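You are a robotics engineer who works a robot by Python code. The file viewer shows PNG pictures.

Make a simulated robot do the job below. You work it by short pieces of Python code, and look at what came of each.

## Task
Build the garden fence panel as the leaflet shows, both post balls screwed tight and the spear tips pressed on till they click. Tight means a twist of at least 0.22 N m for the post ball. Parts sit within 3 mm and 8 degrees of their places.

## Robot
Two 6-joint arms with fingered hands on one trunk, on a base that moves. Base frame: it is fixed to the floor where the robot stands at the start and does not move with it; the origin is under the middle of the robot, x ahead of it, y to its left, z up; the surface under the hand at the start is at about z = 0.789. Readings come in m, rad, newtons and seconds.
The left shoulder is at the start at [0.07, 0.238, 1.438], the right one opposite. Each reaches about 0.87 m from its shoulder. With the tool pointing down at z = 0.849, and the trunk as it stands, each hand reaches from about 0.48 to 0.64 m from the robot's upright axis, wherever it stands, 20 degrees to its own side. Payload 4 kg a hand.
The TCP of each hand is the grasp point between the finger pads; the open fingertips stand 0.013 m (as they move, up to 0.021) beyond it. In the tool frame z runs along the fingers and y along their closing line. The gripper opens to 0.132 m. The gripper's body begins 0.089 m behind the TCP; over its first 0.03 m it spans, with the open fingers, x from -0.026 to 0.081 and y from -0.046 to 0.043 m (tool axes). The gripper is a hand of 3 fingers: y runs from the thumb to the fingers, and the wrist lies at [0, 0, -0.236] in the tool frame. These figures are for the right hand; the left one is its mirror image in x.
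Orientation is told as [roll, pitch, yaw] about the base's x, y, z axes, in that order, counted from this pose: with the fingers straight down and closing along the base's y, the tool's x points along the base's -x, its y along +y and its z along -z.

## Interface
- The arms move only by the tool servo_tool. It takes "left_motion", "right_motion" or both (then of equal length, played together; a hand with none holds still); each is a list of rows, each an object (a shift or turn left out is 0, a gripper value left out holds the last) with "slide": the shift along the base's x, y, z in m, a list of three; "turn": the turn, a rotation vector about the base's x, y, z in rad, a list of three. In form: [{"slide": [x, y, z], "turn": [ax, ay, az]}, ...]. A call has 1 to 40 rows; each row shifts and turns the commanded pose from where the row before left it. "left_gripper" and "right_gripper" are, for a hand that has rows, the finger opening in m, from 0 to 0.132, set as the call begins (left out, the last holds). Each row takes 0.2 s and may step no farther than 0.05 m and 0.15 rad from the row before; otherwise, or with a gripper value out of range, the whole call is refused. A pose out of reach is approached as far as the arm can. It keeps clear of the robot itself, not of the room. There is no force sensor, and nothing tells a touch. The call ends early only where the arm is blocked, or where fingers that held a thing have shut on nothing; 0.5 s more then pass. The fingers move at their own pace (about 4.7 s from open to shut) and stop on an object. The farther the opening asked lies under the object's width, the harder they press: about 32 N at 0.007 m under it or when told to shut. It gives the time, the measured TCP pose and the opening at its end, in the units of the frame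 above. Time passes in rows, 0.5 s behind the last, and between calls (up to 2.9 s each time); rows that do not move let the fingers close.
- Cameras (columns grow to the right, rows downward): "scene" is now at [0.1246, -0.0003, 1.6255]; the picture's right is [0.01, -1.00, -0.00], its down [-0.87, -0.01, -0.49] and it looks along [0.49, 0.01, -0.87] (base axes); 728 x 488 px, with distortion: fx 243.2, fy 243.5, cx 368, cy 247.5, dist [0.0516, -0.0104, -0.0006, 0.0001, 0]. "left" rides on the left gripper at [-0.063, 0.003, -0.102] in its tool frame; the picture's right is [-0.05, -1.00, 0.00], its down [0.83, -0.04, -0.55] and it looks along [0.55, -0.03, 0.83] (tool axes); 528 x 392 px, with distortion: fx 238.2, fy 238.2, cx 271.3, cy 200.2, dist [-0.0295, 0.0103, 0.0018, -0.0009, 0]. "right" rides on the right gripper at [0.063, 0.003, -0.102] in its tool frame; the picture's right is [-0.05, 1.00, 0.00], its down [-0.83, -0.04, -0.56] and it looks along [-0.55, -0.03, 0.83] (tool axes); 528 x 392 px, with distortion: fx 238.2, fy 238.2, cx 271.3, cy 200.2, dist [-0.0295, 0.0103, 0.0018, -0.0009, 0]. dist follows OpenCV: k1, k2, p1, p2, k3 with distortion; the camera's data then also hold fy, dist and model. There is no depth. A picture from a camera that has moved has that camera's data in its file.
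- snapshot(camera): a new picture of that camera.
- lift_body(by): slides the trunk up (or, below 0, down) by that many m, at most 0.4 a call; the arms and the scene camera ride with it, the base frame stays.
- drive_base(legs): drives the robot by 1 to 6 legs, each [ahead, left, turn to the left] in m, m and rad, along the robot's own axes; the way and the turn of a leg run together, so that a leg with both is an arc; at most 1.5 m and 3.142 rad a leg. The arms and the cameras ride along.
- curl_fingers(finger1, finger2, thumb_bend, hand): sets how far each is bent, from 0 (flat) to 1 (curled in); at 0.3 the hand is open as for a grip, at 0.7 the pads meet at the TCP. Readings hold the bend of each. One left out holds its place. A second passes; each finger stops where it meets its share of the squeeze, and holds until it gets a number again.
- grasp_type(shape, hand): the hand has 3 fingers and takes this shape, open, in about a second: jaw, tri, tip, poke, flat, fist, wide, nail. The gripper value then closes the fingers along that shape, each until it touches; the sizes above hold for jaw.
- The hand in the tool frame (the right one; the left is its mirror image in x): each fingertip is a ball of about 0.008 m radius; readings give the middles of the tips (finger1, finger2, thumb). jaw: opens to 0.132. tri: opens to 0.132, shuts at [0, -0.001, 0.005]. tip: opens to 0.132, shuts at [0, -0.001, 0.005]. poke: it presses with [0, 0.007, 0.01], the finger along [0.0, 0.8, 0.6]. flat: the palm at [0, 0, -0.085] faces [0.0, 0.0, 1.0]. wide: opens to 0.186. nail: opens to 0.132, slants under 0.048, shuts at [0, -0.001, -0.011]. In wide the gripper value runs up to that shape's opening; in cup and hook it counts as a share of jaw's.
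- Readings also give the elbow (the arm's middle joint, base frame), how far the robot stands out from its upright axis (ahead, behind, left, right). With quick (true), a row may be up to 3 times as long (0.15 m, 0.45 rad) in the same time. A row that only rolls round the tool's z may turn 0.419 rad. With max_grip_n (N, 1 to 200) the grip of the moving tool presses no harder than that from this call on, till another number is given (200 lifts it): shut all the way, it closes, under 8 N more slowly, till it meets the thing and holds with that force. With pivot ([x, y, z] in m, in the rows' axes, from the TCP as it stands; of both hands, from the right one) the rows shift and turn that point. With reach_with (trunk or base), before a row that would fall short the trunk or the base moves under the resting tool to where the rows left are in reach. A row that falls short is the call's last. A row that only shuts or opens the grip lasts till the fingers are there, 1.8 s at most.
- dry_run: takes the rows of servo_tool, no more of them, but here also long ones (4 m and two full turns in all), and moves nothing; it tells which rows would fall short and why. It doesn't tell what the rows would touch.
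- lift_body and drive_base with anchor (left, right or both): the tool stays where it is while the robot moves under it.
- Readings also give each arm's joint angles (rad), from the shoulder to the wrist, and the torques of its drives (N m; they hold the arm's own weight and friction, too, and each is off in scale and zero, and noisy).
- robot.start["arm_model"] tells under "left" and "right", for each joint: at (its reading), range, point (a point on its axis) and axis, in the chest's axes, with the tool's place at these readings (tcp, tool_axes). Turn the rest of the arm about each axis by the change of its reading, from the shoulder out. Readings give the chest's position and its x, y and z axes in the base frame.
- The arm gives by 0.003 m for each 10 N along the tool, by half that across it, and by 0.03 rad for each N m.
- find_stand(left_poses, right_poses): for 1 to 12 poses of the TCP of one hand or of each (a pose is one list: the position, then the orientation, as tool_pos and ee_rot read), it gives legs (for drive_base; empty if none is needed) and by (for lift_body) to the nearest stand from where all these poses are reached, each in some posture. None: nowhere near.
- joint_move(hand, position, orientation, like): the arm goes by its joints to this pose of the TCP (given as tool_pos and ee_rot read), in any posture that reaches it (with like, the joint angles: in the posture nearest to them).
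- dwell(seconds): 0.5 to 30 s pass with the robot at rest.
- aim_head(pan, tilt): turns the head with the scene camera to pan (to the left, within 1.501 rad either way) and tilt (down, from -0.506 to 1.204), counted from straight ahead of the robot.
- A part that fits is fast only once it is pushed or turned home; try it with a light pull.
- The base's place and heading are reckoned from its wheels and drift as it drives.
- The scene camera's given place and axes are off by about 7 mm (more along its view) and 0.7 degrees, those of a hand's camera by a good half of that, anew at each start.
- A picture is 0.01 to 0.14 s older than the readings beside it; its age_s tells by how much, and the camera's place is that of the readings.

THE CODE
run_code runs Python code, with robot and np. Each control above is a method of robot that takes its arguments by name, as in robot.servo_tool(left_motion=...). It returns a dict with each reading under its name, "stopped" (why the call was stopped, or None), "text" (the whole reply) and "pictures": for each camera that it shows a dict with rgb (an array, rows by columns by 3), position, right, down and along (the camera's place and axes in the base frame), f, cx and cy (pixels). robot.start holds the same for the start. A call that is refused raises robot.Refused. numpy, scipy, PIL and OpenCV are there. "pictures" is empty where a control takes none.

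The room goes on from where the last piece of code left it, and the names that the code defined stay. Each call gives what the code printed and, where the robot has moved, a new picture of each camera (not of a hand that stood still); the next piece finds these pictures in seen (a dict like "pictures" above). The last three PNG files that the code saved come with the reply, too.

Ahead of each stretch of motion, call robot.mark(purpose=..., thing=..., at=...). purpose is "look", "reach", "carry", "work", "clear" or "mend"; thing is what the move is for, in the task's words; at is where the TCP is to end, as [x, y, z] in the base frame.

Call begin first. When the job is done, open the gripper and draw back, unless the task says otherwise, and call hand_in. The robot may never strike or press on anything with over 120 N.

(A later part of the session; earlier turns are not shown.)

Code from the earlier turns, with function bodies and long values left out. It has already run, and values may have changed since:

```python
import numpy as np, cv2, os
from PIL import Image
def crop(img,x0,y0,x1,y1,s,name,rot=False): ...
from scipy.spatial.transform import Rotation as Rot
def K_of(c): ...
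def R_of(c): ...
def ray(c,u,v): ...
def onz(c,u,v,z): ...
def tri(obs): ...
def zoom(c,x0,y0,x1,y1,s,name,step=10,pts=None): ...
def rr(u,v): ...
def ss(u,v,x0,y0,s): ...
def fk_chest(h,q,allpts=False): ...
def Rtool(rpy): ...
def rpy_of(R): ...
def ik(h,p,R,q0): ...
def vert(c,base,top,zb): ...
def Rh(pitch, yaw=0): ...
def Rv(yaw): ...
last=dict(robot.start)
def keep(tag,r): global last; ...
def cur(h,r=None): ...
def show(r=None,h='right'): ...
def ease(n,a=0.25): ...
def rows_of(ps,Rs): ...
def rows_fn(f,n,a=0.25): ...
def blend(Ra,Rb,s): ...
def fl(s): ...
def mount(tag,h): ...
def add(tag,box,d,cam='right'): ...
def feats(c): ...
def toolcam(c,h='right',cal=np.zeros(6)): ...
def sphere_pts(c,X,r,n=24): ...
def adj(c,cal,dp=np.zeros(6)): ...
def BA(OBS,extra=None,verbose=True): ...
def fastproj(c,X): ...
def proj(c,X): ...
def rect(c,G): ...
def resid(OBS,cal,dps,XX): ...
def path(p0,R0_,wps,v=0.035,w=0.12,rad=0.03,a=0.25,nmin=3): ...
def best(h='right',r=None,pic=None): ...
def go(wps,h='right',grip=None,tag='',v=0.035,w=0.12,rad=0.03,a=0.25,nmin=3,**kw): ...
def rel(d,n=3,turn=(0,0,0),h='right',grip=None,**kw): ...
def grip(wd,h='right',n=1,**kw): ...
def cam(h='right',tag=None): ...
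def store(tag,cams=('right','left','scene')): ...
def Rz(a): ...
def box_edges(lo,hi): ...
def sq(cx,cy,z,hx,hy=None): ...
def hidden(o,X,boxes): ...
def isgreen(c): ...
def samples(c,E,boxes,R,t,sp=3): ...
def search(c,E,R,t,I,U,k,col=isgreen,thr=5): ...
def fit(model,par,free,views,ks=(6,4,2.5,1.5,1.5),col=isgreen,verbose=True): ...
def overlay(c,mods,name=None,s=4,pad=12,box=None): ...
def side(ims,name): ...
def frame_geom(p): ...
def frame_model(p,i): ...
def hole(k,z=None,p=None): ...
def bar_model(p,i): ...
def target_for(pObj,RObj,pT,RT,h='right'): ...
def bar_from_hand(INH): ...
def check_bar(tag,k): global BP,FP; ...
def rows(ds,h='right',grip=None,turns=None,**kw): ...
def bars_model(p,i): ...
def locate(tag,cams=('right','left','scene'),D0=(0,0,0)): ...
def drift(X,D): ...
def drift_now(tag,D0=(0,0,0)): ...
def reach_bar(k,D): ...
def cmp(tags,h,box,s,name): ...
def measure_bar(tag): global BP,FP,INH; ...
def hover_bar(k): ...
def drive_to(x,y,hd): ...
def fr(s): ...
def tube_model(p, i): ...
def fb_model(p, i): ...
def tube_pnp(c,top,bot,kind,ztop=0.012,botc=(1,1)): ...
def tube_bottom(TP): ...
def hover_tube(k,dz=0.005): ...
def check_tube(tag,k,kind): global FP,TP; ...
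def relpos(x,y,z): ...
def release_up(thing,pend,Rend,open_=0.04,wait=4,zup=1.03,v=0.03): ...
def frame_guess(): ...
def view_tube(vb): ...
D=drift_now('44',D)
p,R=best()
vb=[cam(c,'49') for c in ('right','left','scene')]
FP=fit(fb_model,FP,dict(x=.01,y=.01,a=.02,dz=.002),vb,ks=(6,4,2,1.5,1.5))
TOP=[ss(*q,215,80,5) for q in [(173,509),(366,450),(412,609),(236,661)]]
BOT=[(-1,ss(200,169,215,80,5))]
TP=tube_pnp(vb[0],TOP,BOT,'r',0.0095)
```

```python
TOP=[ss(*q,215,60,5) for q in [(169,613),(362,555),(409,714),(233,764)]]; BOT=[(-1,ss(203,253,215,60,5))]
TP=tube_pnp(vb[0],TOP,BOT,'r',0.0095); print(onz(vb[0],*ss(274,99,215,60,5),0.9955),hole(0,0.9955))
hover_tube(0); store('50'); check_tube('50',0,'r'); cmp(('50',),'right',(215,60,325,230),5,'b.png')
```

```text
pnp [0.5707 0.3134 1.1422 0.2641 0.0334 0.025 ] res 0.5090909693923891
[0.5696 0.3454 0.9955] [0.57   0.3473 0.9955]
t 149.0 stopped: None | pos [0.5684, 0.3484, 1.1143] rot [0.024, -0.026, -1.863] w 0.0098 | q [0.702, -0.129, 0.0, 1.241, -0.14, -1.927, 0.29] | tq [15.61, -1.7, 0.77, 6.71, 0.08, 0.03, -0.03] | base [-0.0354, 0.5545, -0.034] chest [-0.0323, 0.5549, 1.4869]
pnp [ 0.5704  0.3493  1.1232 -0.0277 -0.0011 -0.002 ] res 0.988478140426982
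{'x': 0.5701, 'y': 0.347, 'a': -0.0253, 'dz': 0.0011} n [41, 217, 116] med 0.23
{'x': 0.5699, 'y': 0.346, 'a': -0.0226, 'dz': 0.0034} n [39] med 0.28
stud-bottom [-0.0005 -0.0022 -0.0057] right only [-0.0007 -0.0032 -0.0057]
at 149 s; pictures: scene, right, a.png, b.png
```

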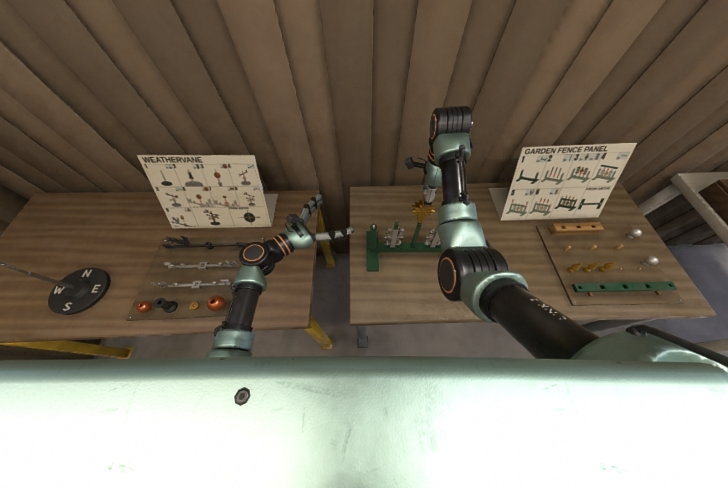

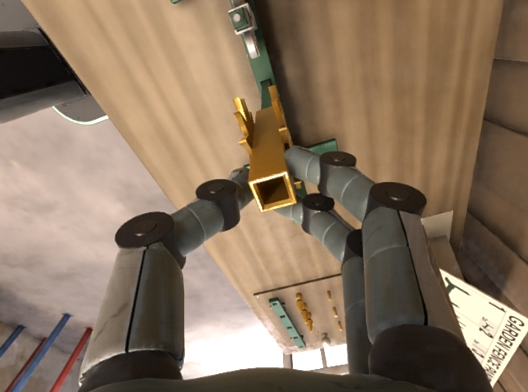

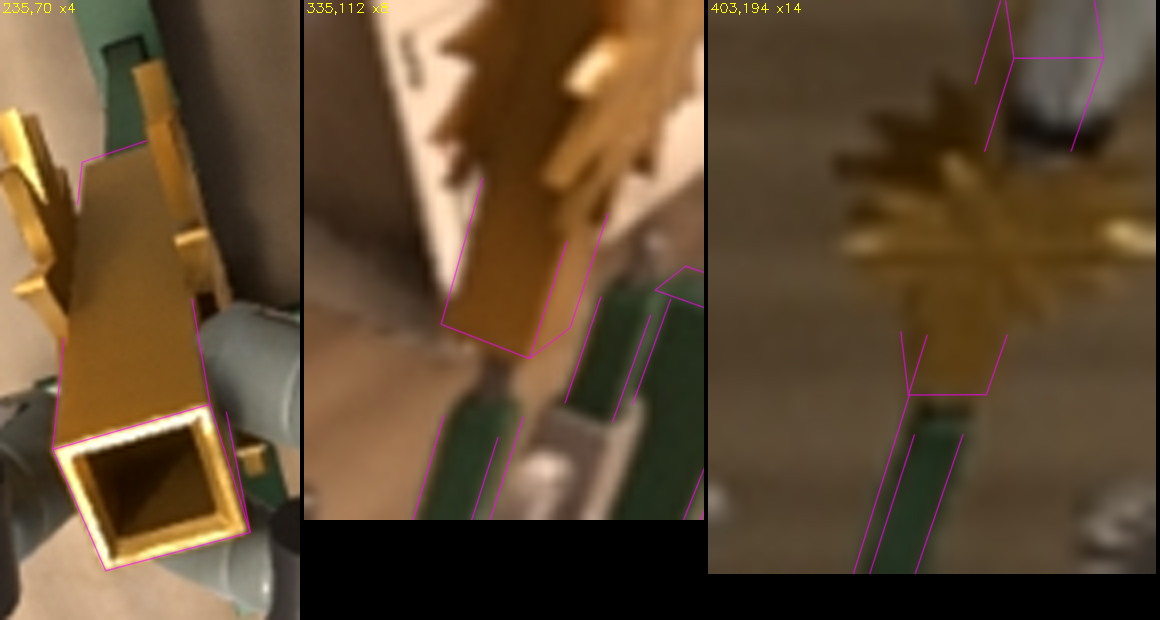

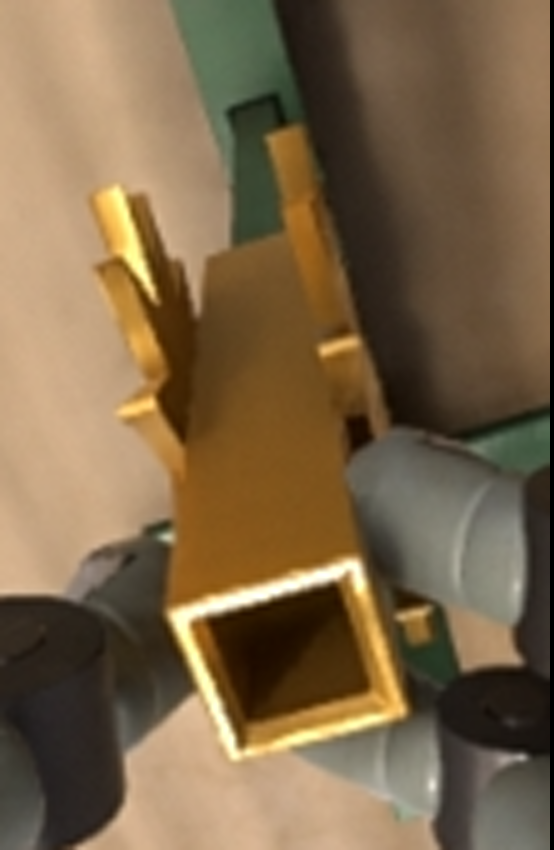

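```python
rows([[-0.0005,-0.0014,-0.001],[-0.0003,-0.0007,-0.003]]+[[0,0,-0.004]]*3+[[0,0,-0.003]]*5)
store('51'); cmp(('50','51'),'right',(215,80,325,230),3,'b.png'); cmp(('50','51'),'left',(325,100,395,200),4,'a.png')
```

```text
t 151.4 stopped: None | pos [0.5674, 0.3448, 1.0826] rot [0.024, -0.026, -1.861] w 0.0098 | q [0.674, -0.119, 0.0, 1.187, -0.129, -1.845, 0.293] | tq [15.92, -1.24, 0.62, 6.48, 0.07, 0.12, 0.02] | base [-0.0354, 0.5545, -0.034] chest [-0.0324, 0.5549, 1.4869]
at 151 s; pictures: scene, right, b.png, a.png
```

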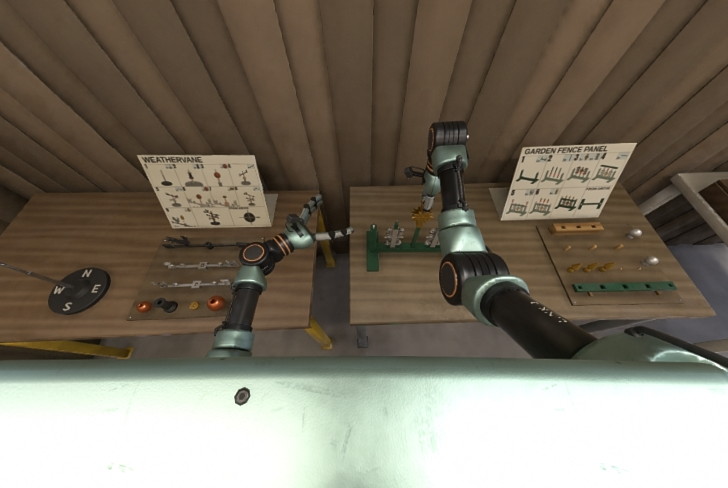

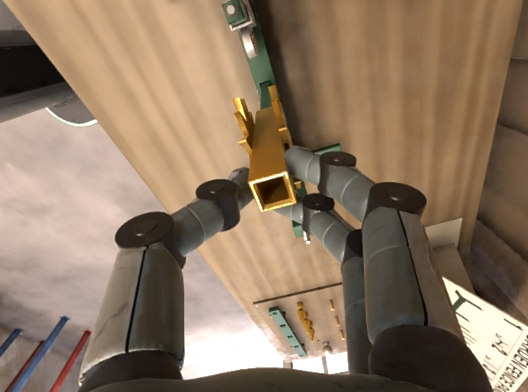

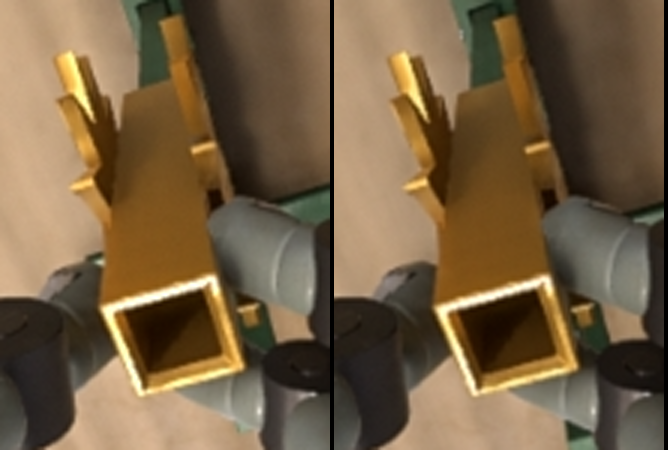

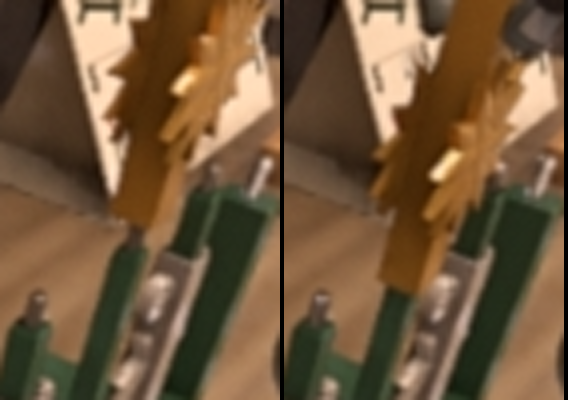

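```python
e=np.diff(ease(14))*0.139
rows([[0,0,-x] for x in e]+[[0,0,-0.003],[0,0,-0.002]])
store('52'); cmp(('43','52'),'right',(215,80,325,330),2,'b.png'); cmp(('52',),'left',(280,130,410,300),4,'a.png')
# top rail on the tray, from earlier pictures
def rail_model(p,i):
    j=p['vi'][i] if 'vi' in p else ''
    b=(np.array([-p['w'],-p['l'],-p['t']]),np.array([p['w'],p['l'],0])); E=box_edges(*b)
    for k in range(-2,3): E+=sq(0,k*p['s'],0,p['h'] if abs(k)<2 else p['h2'])
    return E,[b],Rot.from_euler('zxy',[p['a'+j],p.get('rx',0),p.get('ry',0)]).as_matrix(),np.array([p['x'+j],p['y'+j],p['z']])
def isgreen2(c): return (c[...,1]>c[...,0]*1.04+3)&(c[...,1]>c[...,2]*1.08)
c=cam('right','0'); H=np.array([onz(c,*rr(*q),0.812) for q in [(472,871),(651,853),(826,836),(996,818),(1161,800)]]); print(H)
RP=dict(w=0.014,l=0.17,t=0.016,s=0.079,h=0.008,h2=0.006,x=H[2,0],y=H[2,1],z=0.812,a=0.04)
vs=[c,cam('scene','5'),cam('left','2'),cam('scene','2')]
RP=fit(rail_model,RP,dict(w=.002,l=.004,t=.004,s=.002,h=.002,h2=.002,x=.005,y=.005,z=.004,a=.02),vs,ks=(4,3,2,1.5,1.5),col=isgreen2)
overlay(c,[rail_model(RP,0)],'c.png',s=4);
```

```text
t 154.9 stopped: None | pos [0.5674, 0.345, 0.9409] rot [0.026, -0.025, -1.862] w 0.0101 | q [0.696, -0.094, 0.0, 0.695, -0.106, -1.375, 0.337] | tq [14.04, -0.72, 0.61, 5.06, 0.21, -0.01, -0.06] | base [-0.0354, 0.5545, -0.034] chest [-0.0324, 0.5566, 1.4886]
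[[ 0.4032 -0.2363  0.812 ]
 [ 0.4069 -0.3152  0.812 ]
 [ 0.4097 -0.3941  0.812 ]
 [ 0.4127 -0.4729  0.812 ]
 [ 0.4157 -0.5518  0.812 ]]
{'w': 0.0148, 'l': 0.1747, 't': 0.0002, 's': 0.0797, 'h': 0.0089, 'h2': 0.0067, 'x': 0.4099, 'y': -0.395, 'z': 0.8099, 'a': 0.0409} n [180, 72, 33, 67] med 0.23
at 155 s; pictures: scene, right, b.png, a.png, c.png
```

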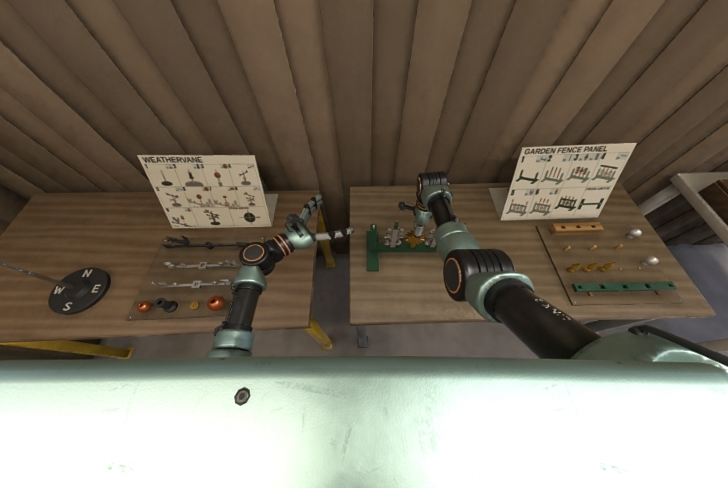

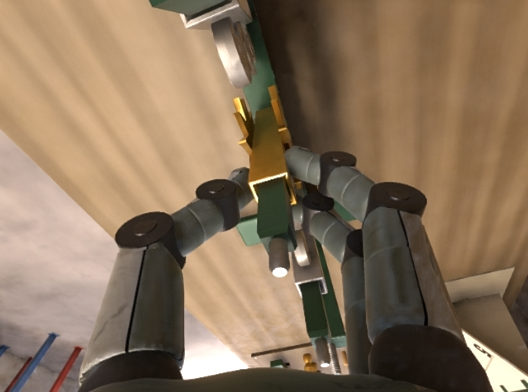

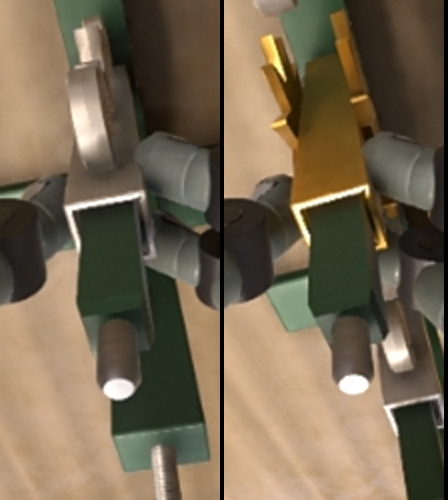

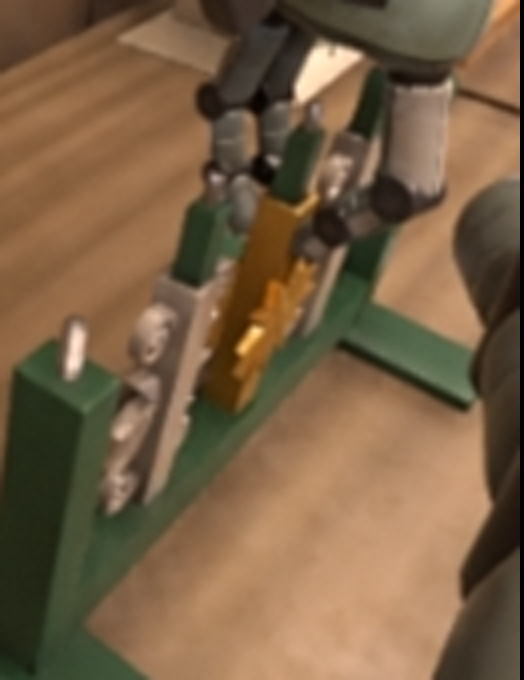

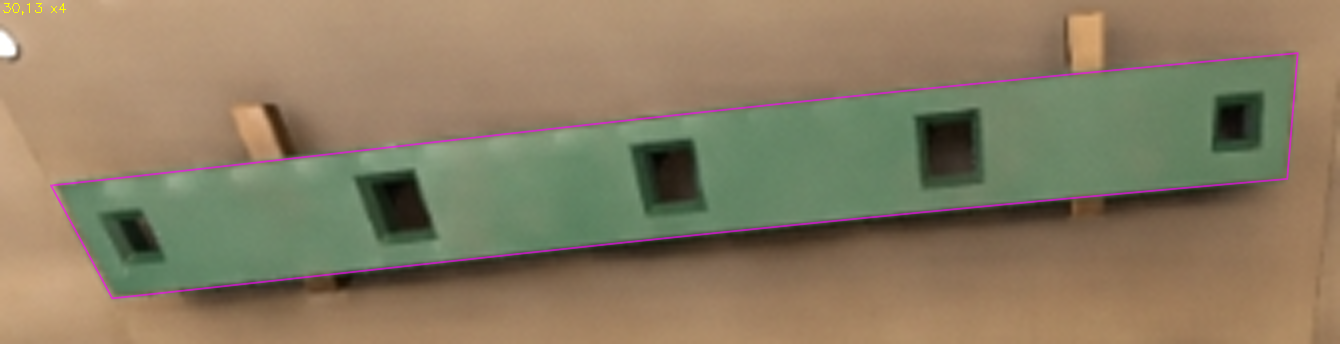

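```python
release_up('rosette ornament',relpos(0.47,-0.30,1.03),Rv(-1.57),open_=0.05,wait=5)
store('53')
FP['cov']=(1,0,-1)
robot.mark(purpose='reach',thing='top rail',at=[0.39,-0.42,0.809])
drive_to(-0.045,-0.09,-0.035)
store('54'); D=drift_now('54',D)
t=drift([0.4099,-0.395,0.81],D); RP.update(x=t[0],y=t[1],a=0.041+D[2],t=0.011); print(t)
vb=[cam(c,'54') for c in ('right','left','scene')]
RP=fit(rail_model,RP,dict(t=.002,x=.005,y=.005,z=.002,a=.02),vb,ks=(3,2,1.5,1.5),col=isgreen2)
side([overlay(c,[rail_model(RP,0)],s=4) for c in vb[:2]],'a.png')
```

```text
t 159.7 stopped: None | pos [0.4222, 0.2391, 1.0304] rot [-0.002, -0.006, -1.572] w 0.0505 | q [0.194, 0.211, 0.0, 1.731, 0.215, -1.922, 0.002] | tq [9.33, 2.78, 0.69, 5.95, 0.02, -0.04, -0.02] | base [-0.0354, 0.5545, -0.034] chest [-0.0321, 0.5554, 1.4875]
t 163.8 stopped: None | pos [0.4052, -0.4235, 1.0284] rot [-0.004, -0.002, -1.592] w 0.0505 | q [0.194, 0.211, 0.0, 1.731, 0.215, -1.922, 0.002] | tq [8.7, 3.53, 0.71, 6.19, 0.18, 0.04, 0.0] | base [-0.0464, -0.0935, -0.05] chest [-0.0434, -0.0994, 1.4879]
drift [-0.0192 -0.0227 -0.0415] [55] 0.08654240399866353
drift [-0.017  -0.0234 -0.0405] [53] 0.07423631508476092
[ 0.388  -0.4104  0.81  ]
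{'t': 0.0161, 'x': 0.3892, 'y': -0.4102, 'z': 0.8093, 'a': 0.0015} n [88, 0, 70] med 0.2
at 164 s; pictures: scene, right, left, a.png
```

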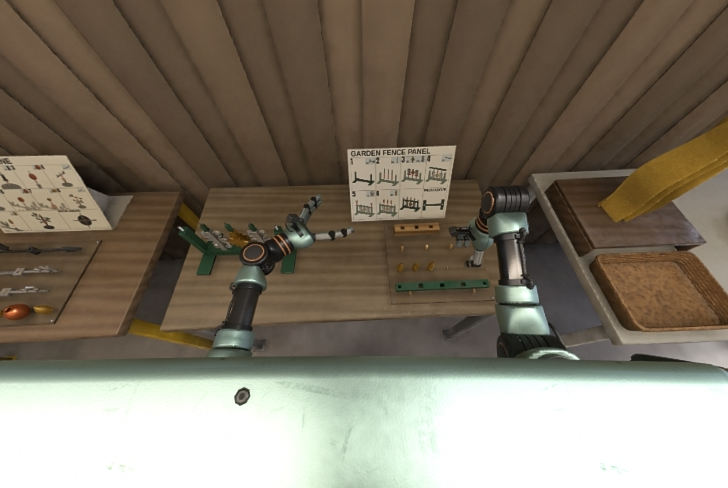

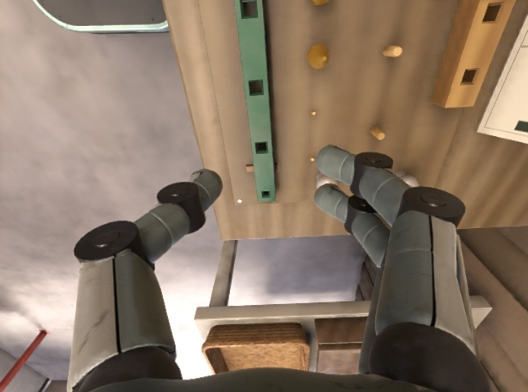

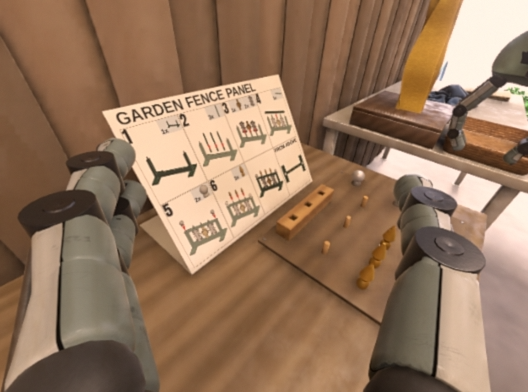

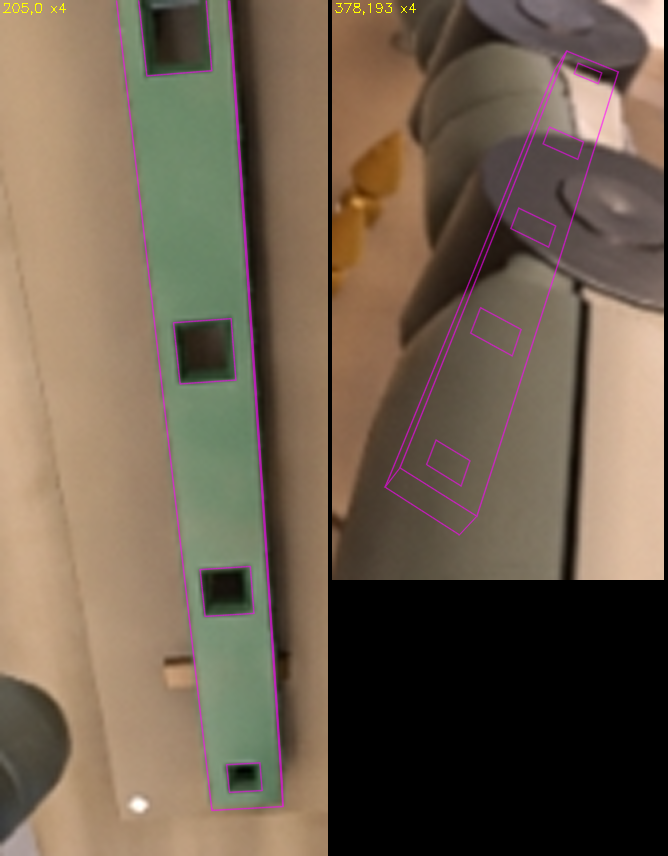

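```python
RP2=dict(RP); t=drift([0.4099,-0.395,0.81],[-0.0182,-0.0277,-0.0328]); RP2.update(x=t[0],y=t[1],a=0.008,t=0.014)
vv=[cam('right',k) for k in ('44','45','47')]
RP2=fit(rail_model,RP2,dict(t=.003,x=.005,y=.005,z=.002,a=.02),vv,ks=(3,2,1.5,1.5),col=isgreen2)
overlay(vv[1],[rail_model(RP2,0)],'b.png',s=3,box=(0,0,150,225))
pg=np.array([RP['x'],RP['y'],0.8075]); Rg=Rv(-np.pi/2+RP['a'])
go([(pg+[0,0,0.06],Rg),(pg,Rg)],v=0.028,a=0.3)
store('55'); vb=[cam(c,'55') for c in ('right','scene')]; p,R=best(); print(p)
RP['t']=RP2['t']
RP=fit(rail_model,RP,dict(x=.005,y=.005,z=.002,a=.02),vb[:1],ks=(3,2,1.5,1.5),col=isgreen2)
print(R.T@(rail_model(RP,0)[3]-p))
overlay(vb[0],[rail_model(RP,0)],'a.png',s=2,box=(180,0,360,392));
```

```text
{'t': 0.0141, 'x': 0.3898, 'y': -0.4154, 'z': 0.813, 'a': 0.0069} n [72, 70, 83] med 0.25
t 166.4 stopped: None | pos [0.3881, -0.411, 0.8091] rot [-0.001, -0.006, -1.572] w 0.0505 | q [0.197, 0.099, 0.0, 1.031, 0.098, -1.229, -0.101] | tq [8.13, 2.62, 0.78, 6.01, 0.17, 0.03, 0.01] | base [-0.0464, -0.0935, -0.05] chest [-0.0427, -0.097, 1.4877]
[ 0.3879 -0.411   0.809 ]
{'x': 0.3875, 'y': -0.4118, 'z': 0.8096, 'a': -0.0012} n [111] med 0.24
[-0.0008 -0.0005 -0.0006]
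at 166 s; pictures: scene, right, b.png, a.png
```

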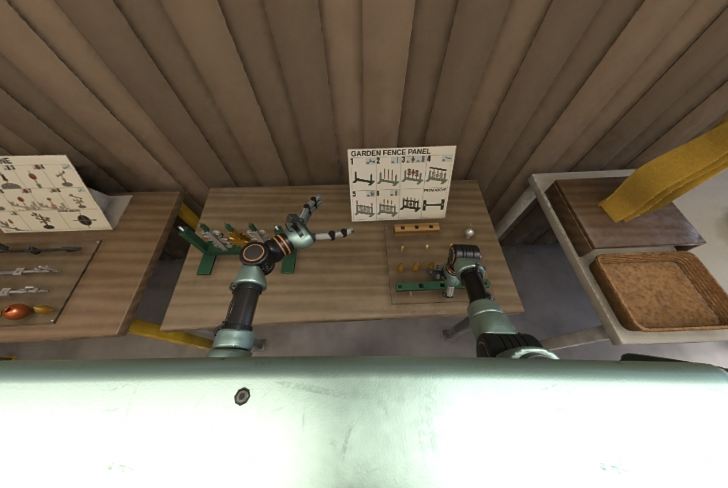

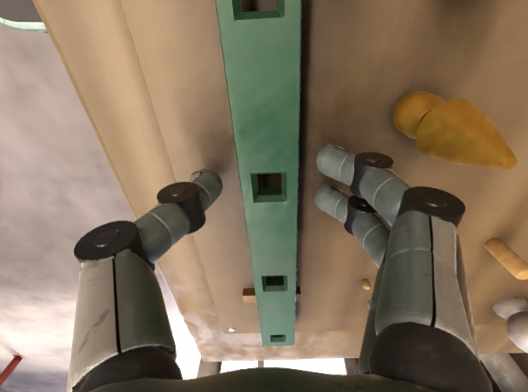

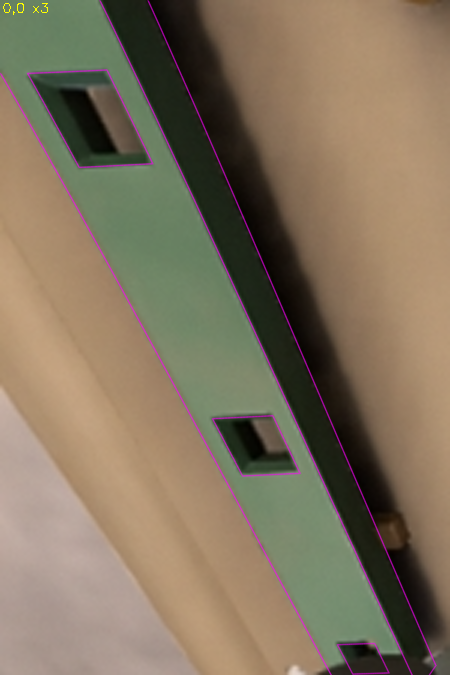

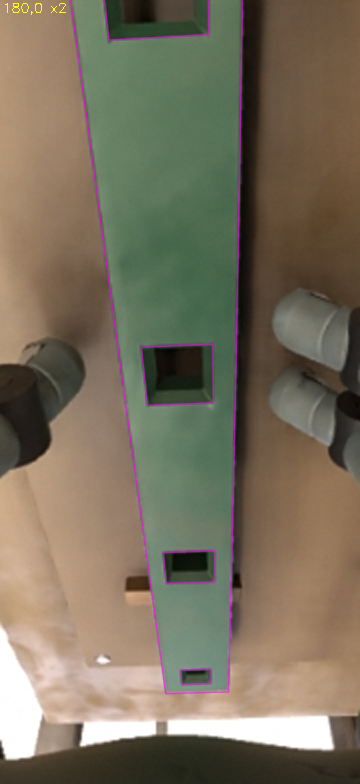

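```python
rows([[0,-0.0004,-0.001],[0,-0.0004,-0.001]]+[[0,0,0]]*5,grip=0.0,max_grip_n=25); print(last['right_fingertips'])
assert 0.022<last['right_width']<0.032
robot.mark(purpose='carry',thing='top rail',at=[0.57,0.345,0.965])
rows([[0,0,0.003],[0,0,0.007],[0,0,0.012],[0,0,0.012],[0,0,0.006]])
store('56'); vb=[cam(c,'56') for c in ('right','scene')]; p,R=best(); print(p)
RP.update(z=p[2]+0.0026,rx=0,ry=0)
RP=fit(rail_model,RP,dict(x=.005,y=.005,z=.002,a=.02,rx=.03,ry=.03),vb[:1],ks=(3,2,1.5,1.5),col=isgreen2)
print(R.T@(rail_model(RP,0)[3]-p))
overlay(vb[0],[rail_model(RP,0)],'a.png',s=2,box=(180,0,360,392));
```

```text
t 168.8 stopped: None | pos [0.3878, -0.4107, 0.8072] rot [-0.002, -0.006, -1.572] w 0.0262 | q [0.202, 0.098, 0.0, 1.014, 0.098, -1.218, -0.103] | tq [10.29, 1.71, 0.67, 6.45, 0.09, 0.0, 0.02] | base [-0.0464, -0.0935, -0.05] chest [-0.0422, -0.0974, 1.4876]
[[0.0121, 0.0207, 0.0049], [-0.0124, 0.0217, 0.0049], [0.0003, -0.0208, 0.0031]]
t 170.2 stopped: None | pos [0.3874, -0.412, 0.85] rot [0.001, -0.003, -1.575] w 0.0262 | q [0.143, 0.113, 0.0, 1.23, 0.11, -1.375, -0.086] | tq [9.89, 2.36, 0.65, 7.02, 0.07, 0.11, -0.03] | base [-0.0464, -0.0935, -0.05] chest [-0.0423, -0.0973, 1.4877]
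[ 0.388  -0.4117  0.8492]
{'x': 0.3887, 'y': -0.4115, 'z': 0.8526, 'a': -0.0042, 'rx': 0.0024, 'ry': 0.0042} n [100] med 0.23
[ 0.0002  0.0007 -0.0034]
at 170 s; pictures: scene, right, a.png
```

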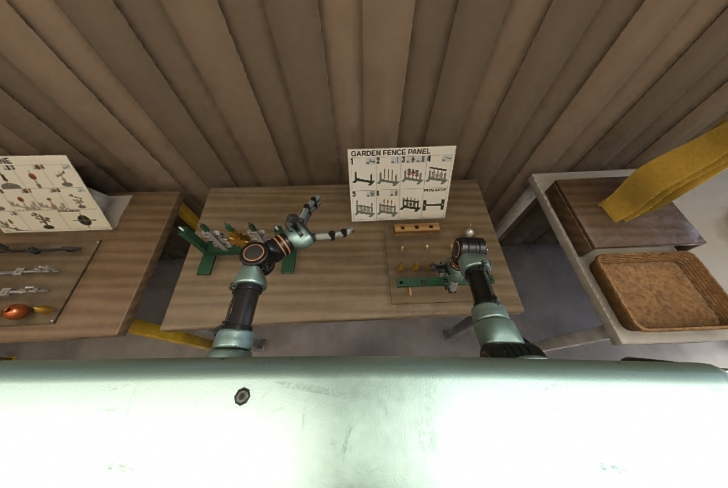

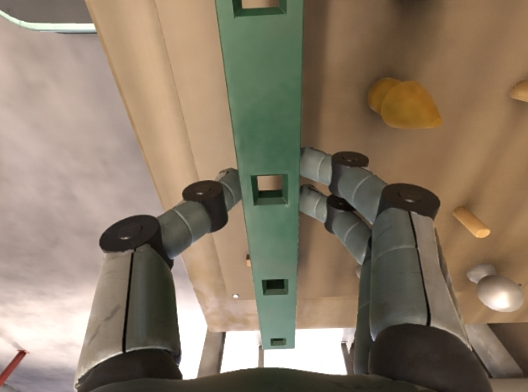

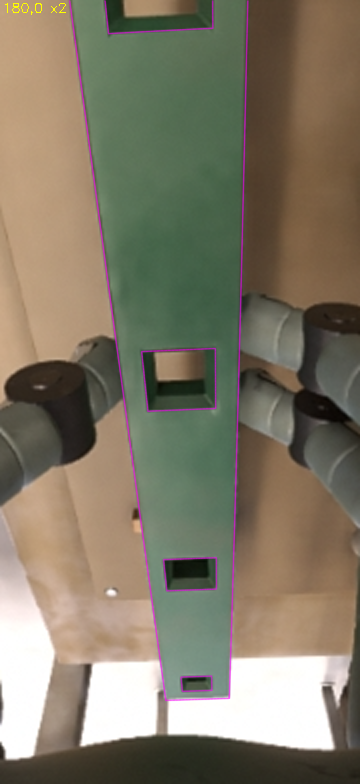

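```python
_,_,Rr_,tr_=rail_model(RP,0); INR=(R.T@(tr_-p),R.T@Rr_)
bh=last['robot x, y, heading'][2]
go([(p+[0.01,0,0.06],R),(relpos(0.575,-0.22,1.05),Rv(-np.pi/2+bh+0.01))],v=0.03)
drive_to(-0.035,0.575,-0.04)
store('57')
vb=[cam(c,'57') for c in ('right','left','scene')]
def rail_from_hand():
    p,R=best(); e=Rot.from_matrix(R@INR[1]).as_euler('zxy'); t=p+R@INR[0]
    return dict(RP,x=t[0],y=t[1],z=t[2],a=e[0],rx=e[1],ry=e[2])
frame_guess()
FP=fit(fb_model,FP,dict(x=.01,y=.01,a=.02,dz=.002),vb[1:],ks=(6,4,2,1.5,1.5))
Fr=fit(fb_model,FP,dict(x=.003,y=.003,a=.01,dz=.001),vb[:1],ks=(2,1.5,1.5))
RP=fit(rail_model,rail_from_hand(),dict(x=.003,y=.003,z=.002,a=.01,rx=.01,ry=.01),vb[:1],ks=(2,1.5,1.5),col=isgreen2)
RPa=fit(rail_model,RP,dict(x=.003,y=.003,z=.002,a=.01,rx=.01,t=.002),vb[1:],ks=(2,1.5,1.5),col=isgreen2)
side([overlay(c,[rail_model(RP,0),fb_model(FP,0)],s=s) for c,s in zip(vb,(2,3,4))],'a.png')
```

```text
t 173.5 stopped: None | pos [0.5181, -0.3417, 1.0472] rot [0.002, 0.005, -1.609] w 0.0262 | q [0.541, -0.052, 0.0, 1.307, -0.042, -1.843, 0.0] | tq [14.74, -0.82, 0.69, 7.98, 0.11, -0.01, -0.02] | base [-0.0464, -0.0935, -0.05] chest [-0.0427, -0.0984, 1.488]
t 177.4 stopped: None | pos [0.5268, 0.3326, 1.0477] rot [-0.001, 0.001, -1.602] w 0.0262 | q [0.543, -0.054, 0.0, 1.304, -0.047, -1.843, 0.0] | tq [14.66, -1.56, 0.8, 7.93, 0.23, -0.02, 0.0] | base [-0.038, 0.5726, -0.046] chest [-0.0339, 0.5736, 1.4852]
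{'x': 0.5676, 'y': 0.3427, 'a': -0.0366, 'dz': 0.0015} n [167, 113] med 0.26
{'x': 0.5681, 'y': 0.3424, 'a': -0.0349, 'dz': 0.0009} n [54] med 0.2
{'x': 0.5268, 'y': 0.332, 'z': 1.0505, 'a': -0.0324, 'rx': 0.0117, 'ry': 0.0064} n [110] med 0.24
{'x': 0.5268, 'y': 0.3313, 'z': 1.0508, 'a': -0.0325, 'rx': 0.0065, 't': 0.0132} n [70, 57] med 0.22
at 177 s; pictures: scene, right, left, a.png
```

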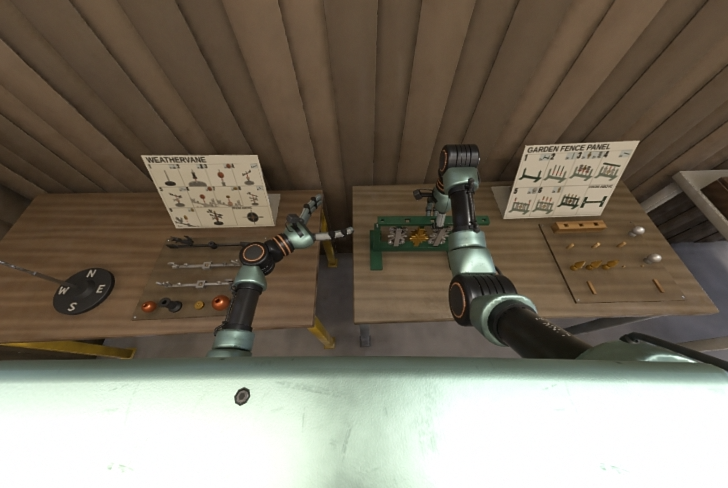

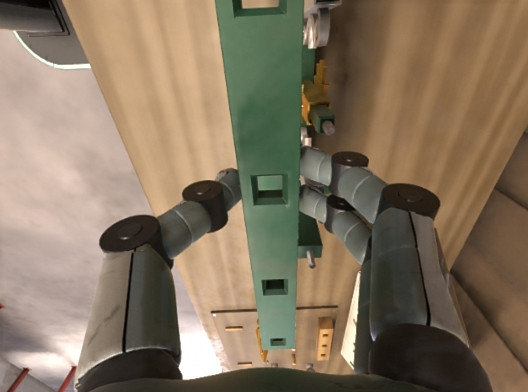

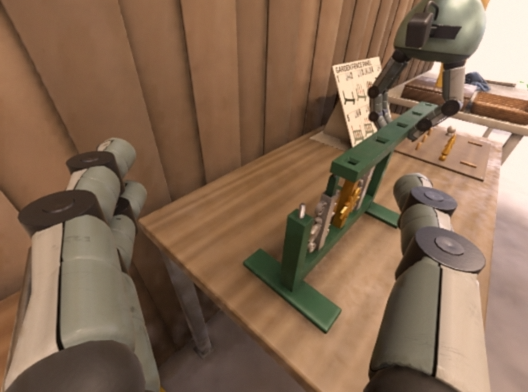

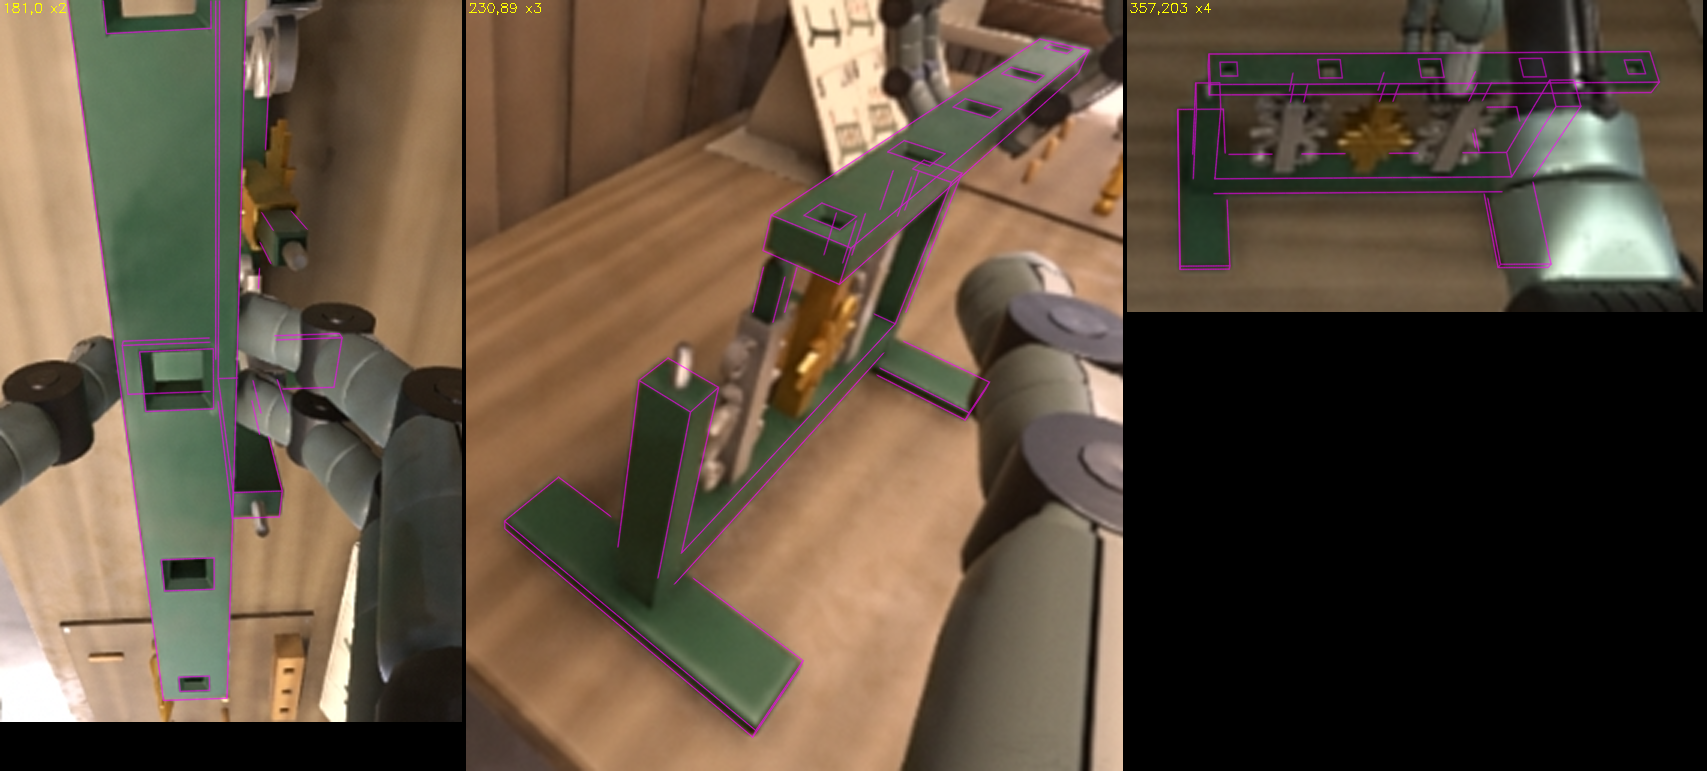

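```python
RP.update(rx=0.008,y=0.3317)
_,_,Rr_,tr_=rail_model(RP,0); p,R=best(); INR=(R.T@(tr_-p),R.T@Rr_)
pt,Rt=target_for(tr_,Rr_,np.array([0.5679,0.3425,1.015]),Rz(-0.036))
go([(pt+[0,0,0.014],Rt),(pt,Rt)],v=0.012,w=0.06)
store('58')
def check_rail(tag):
    global RP,FP
    vb=[cam(c,tag) for c in ('right','left','scene')]
    FP=fit(fb_model,FP,dict(x=.003,y=.003,a=.01,dz=.002),vb[1:],ks=(2,1.5,1.5))
    RP=fit(rail_model,rail_from_hand(),dict(x=.003,y=.003,z=.002,a=.01,rx=.01,ry=.01),vb[:1],ks=(2,1.5,1.5),col=isgreen2)
    RPa=fit(rail_model,dict(RP,t=0.0132),dict(x=.003,y=.003,z=.002,a=.01,rx=.01),vb[1:],ks=(2,1.5,1.5),col=isgreen2)
    c=vb[0]; _,_,Rr_,tr_=rail_model(RP,0)
    pts=[np.r_[(tr_+Rr_@[0,k*0.0796,0])[:2],0.9955] for k in (1,0,-1)]
    zoom(c,225,0,300,40,8,'t1.png',pts=proj(c,pts)); zoom(c,240,150,300,230,8,'t2.png',pts=proj(c,pts)); zoom(c,255,260,300,350,8,'t3.png',pts=proj(c,pts))
    side([np.array(Image.open('t%d.png'%i)) for i in (1,2,3)],'b.png'); [os.remove('t%d.png'%i) for i in (1,2,3)]
    overlay(vb[1],[rail_model(RPa,0),fb_model(FP,0)],'a.png',s=4,box=(265,105,425,245))
check_rail('58')
```

```text
t 179.8 stopped: None | pos [0.5692, 0.3431, 1.0136] rot [0.003, -0.008, -1.603] w 0.0262 | q [0.691, -0.07, 0.0, 0.946, -0.061, -1.632, 0.024] | tq [16.99, -0.91, 0.79, 7.22, 0.11, 0.05, 0.01] | base [-0.0381, 0.5727, -0.046] chest [-0.0345, 0.5753, 1.4883]
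{'x': 0.568, 'y': 0.3435, 'a': -0.0369, 'dz': 0.001} n [173, 116] med 0.25
{'x': 0.5694, 'y': 0.3425, 'z': 1.0171, 'a': -0.0323, 'rx': 0.0004, 'ry': 0.0043} n [111] med 0.23
{'x': 0.5693, 'y': 0.3431, 'z': 1.0163, 'a': -0.0327, 'rx': -0.0026} n [83, 60] med 0.21
at 180 s; pictures: scene, right, b.png, a.png
```

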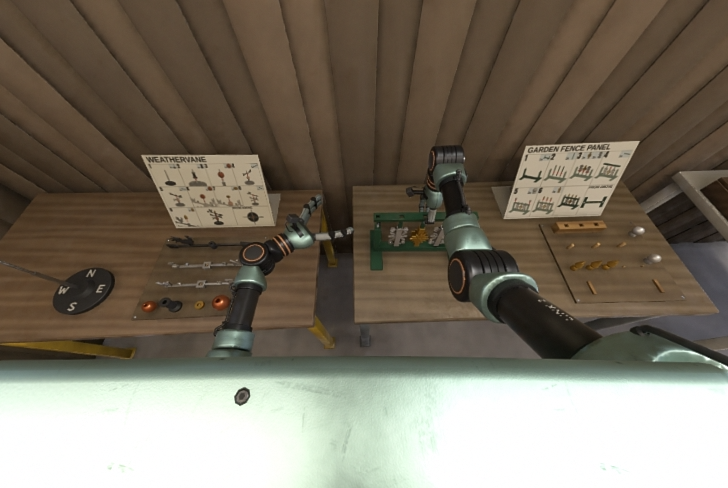

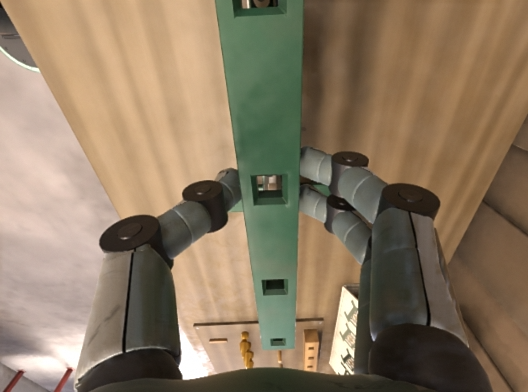

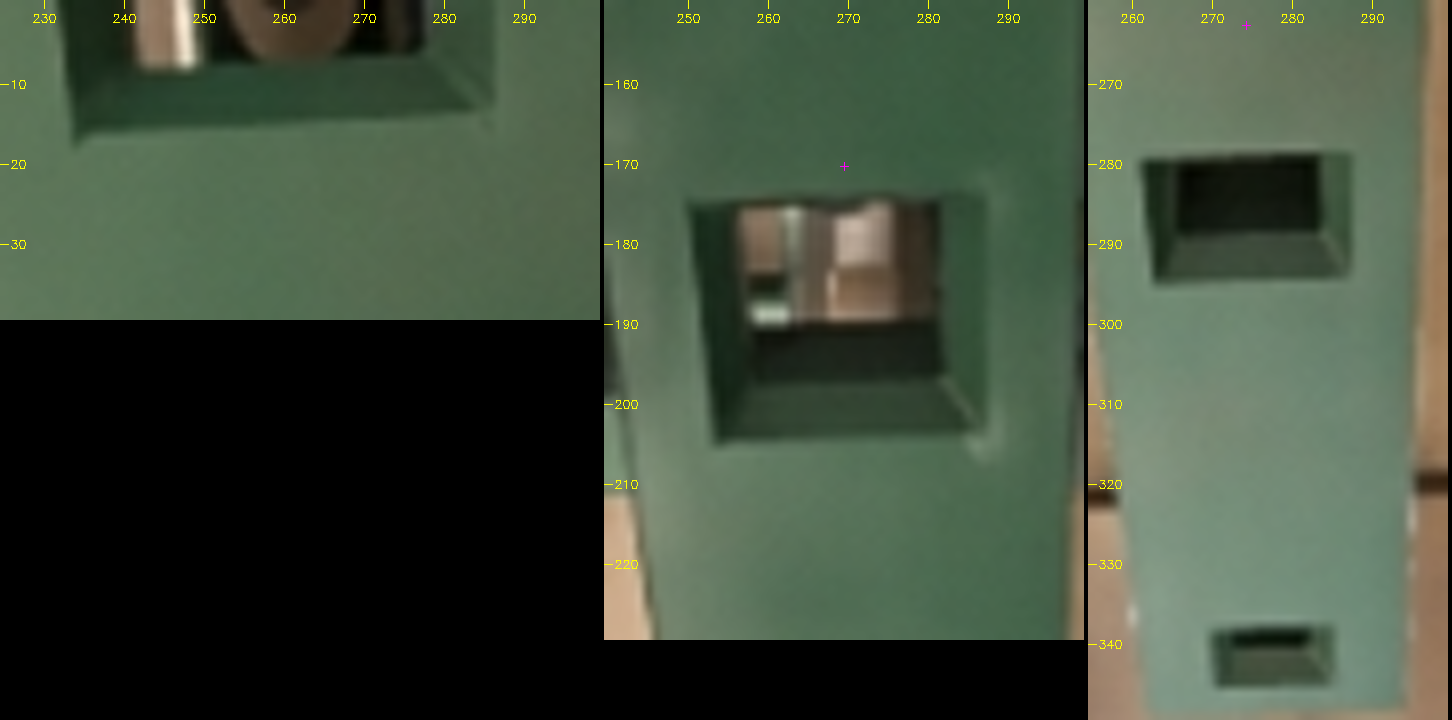

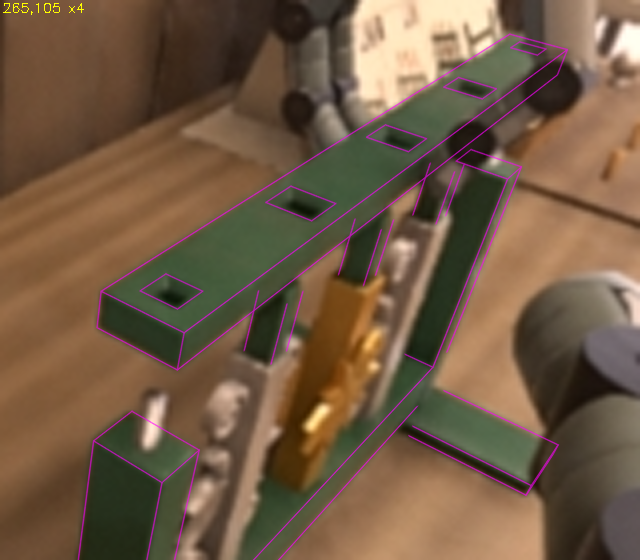

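```python
c=cam('right','58'); _,_,Rr_,tr_=rail_model(RP,0)
print(onz(c,261.3,0,0.992),tr_+Rr_@[0,0.0796,0])
rows([[-0.0006,0.0002,-0.002],[0,0,-0.004],[0,0,-0.005],[0,0,-0.004],[0,0,-0.003]],turns=[[0,0,-0.004]])
store('59'); check_rail('59')
```

```text
[0.5721 0.42   0.992 ] [0.5719 0.4221 1.0171]
t 181.3 stopped: None | pos [0.5669, 0.3449, 0.9962] rot [0.007, -0.009, -1.611] w 0.0262 | q [0.684, -0.072, 0.0, 0.902, -0.063, -1.578, 0.037] | tq [17.02, -0.61, 0.76, 7.54, 0.1, 0.13, 0.0] | base [-0.0381, 0.5727, -0.046] chest [-0.0346, 0.5754, 1.4883]
{'x': 0.568, 'y': 0.3436, 'a': -0.0368, 'dz': 0.0013} n [156, 116] med 0.24
{'x': 0.5667, 'y': 0.3439, 'z': 0.9998, 'a': -0.0418, 'rx': -0.0005, 'ry': 0.0001} n [110] med 0.22
{'x': 0.5673, 'y': 0.345, 'z': 0.9993, 'a': -0.0432, 'rx': -0.0034} n [67, 60] med 0.23
at 181 s; pictures: scene, right, b.png, a.png
```

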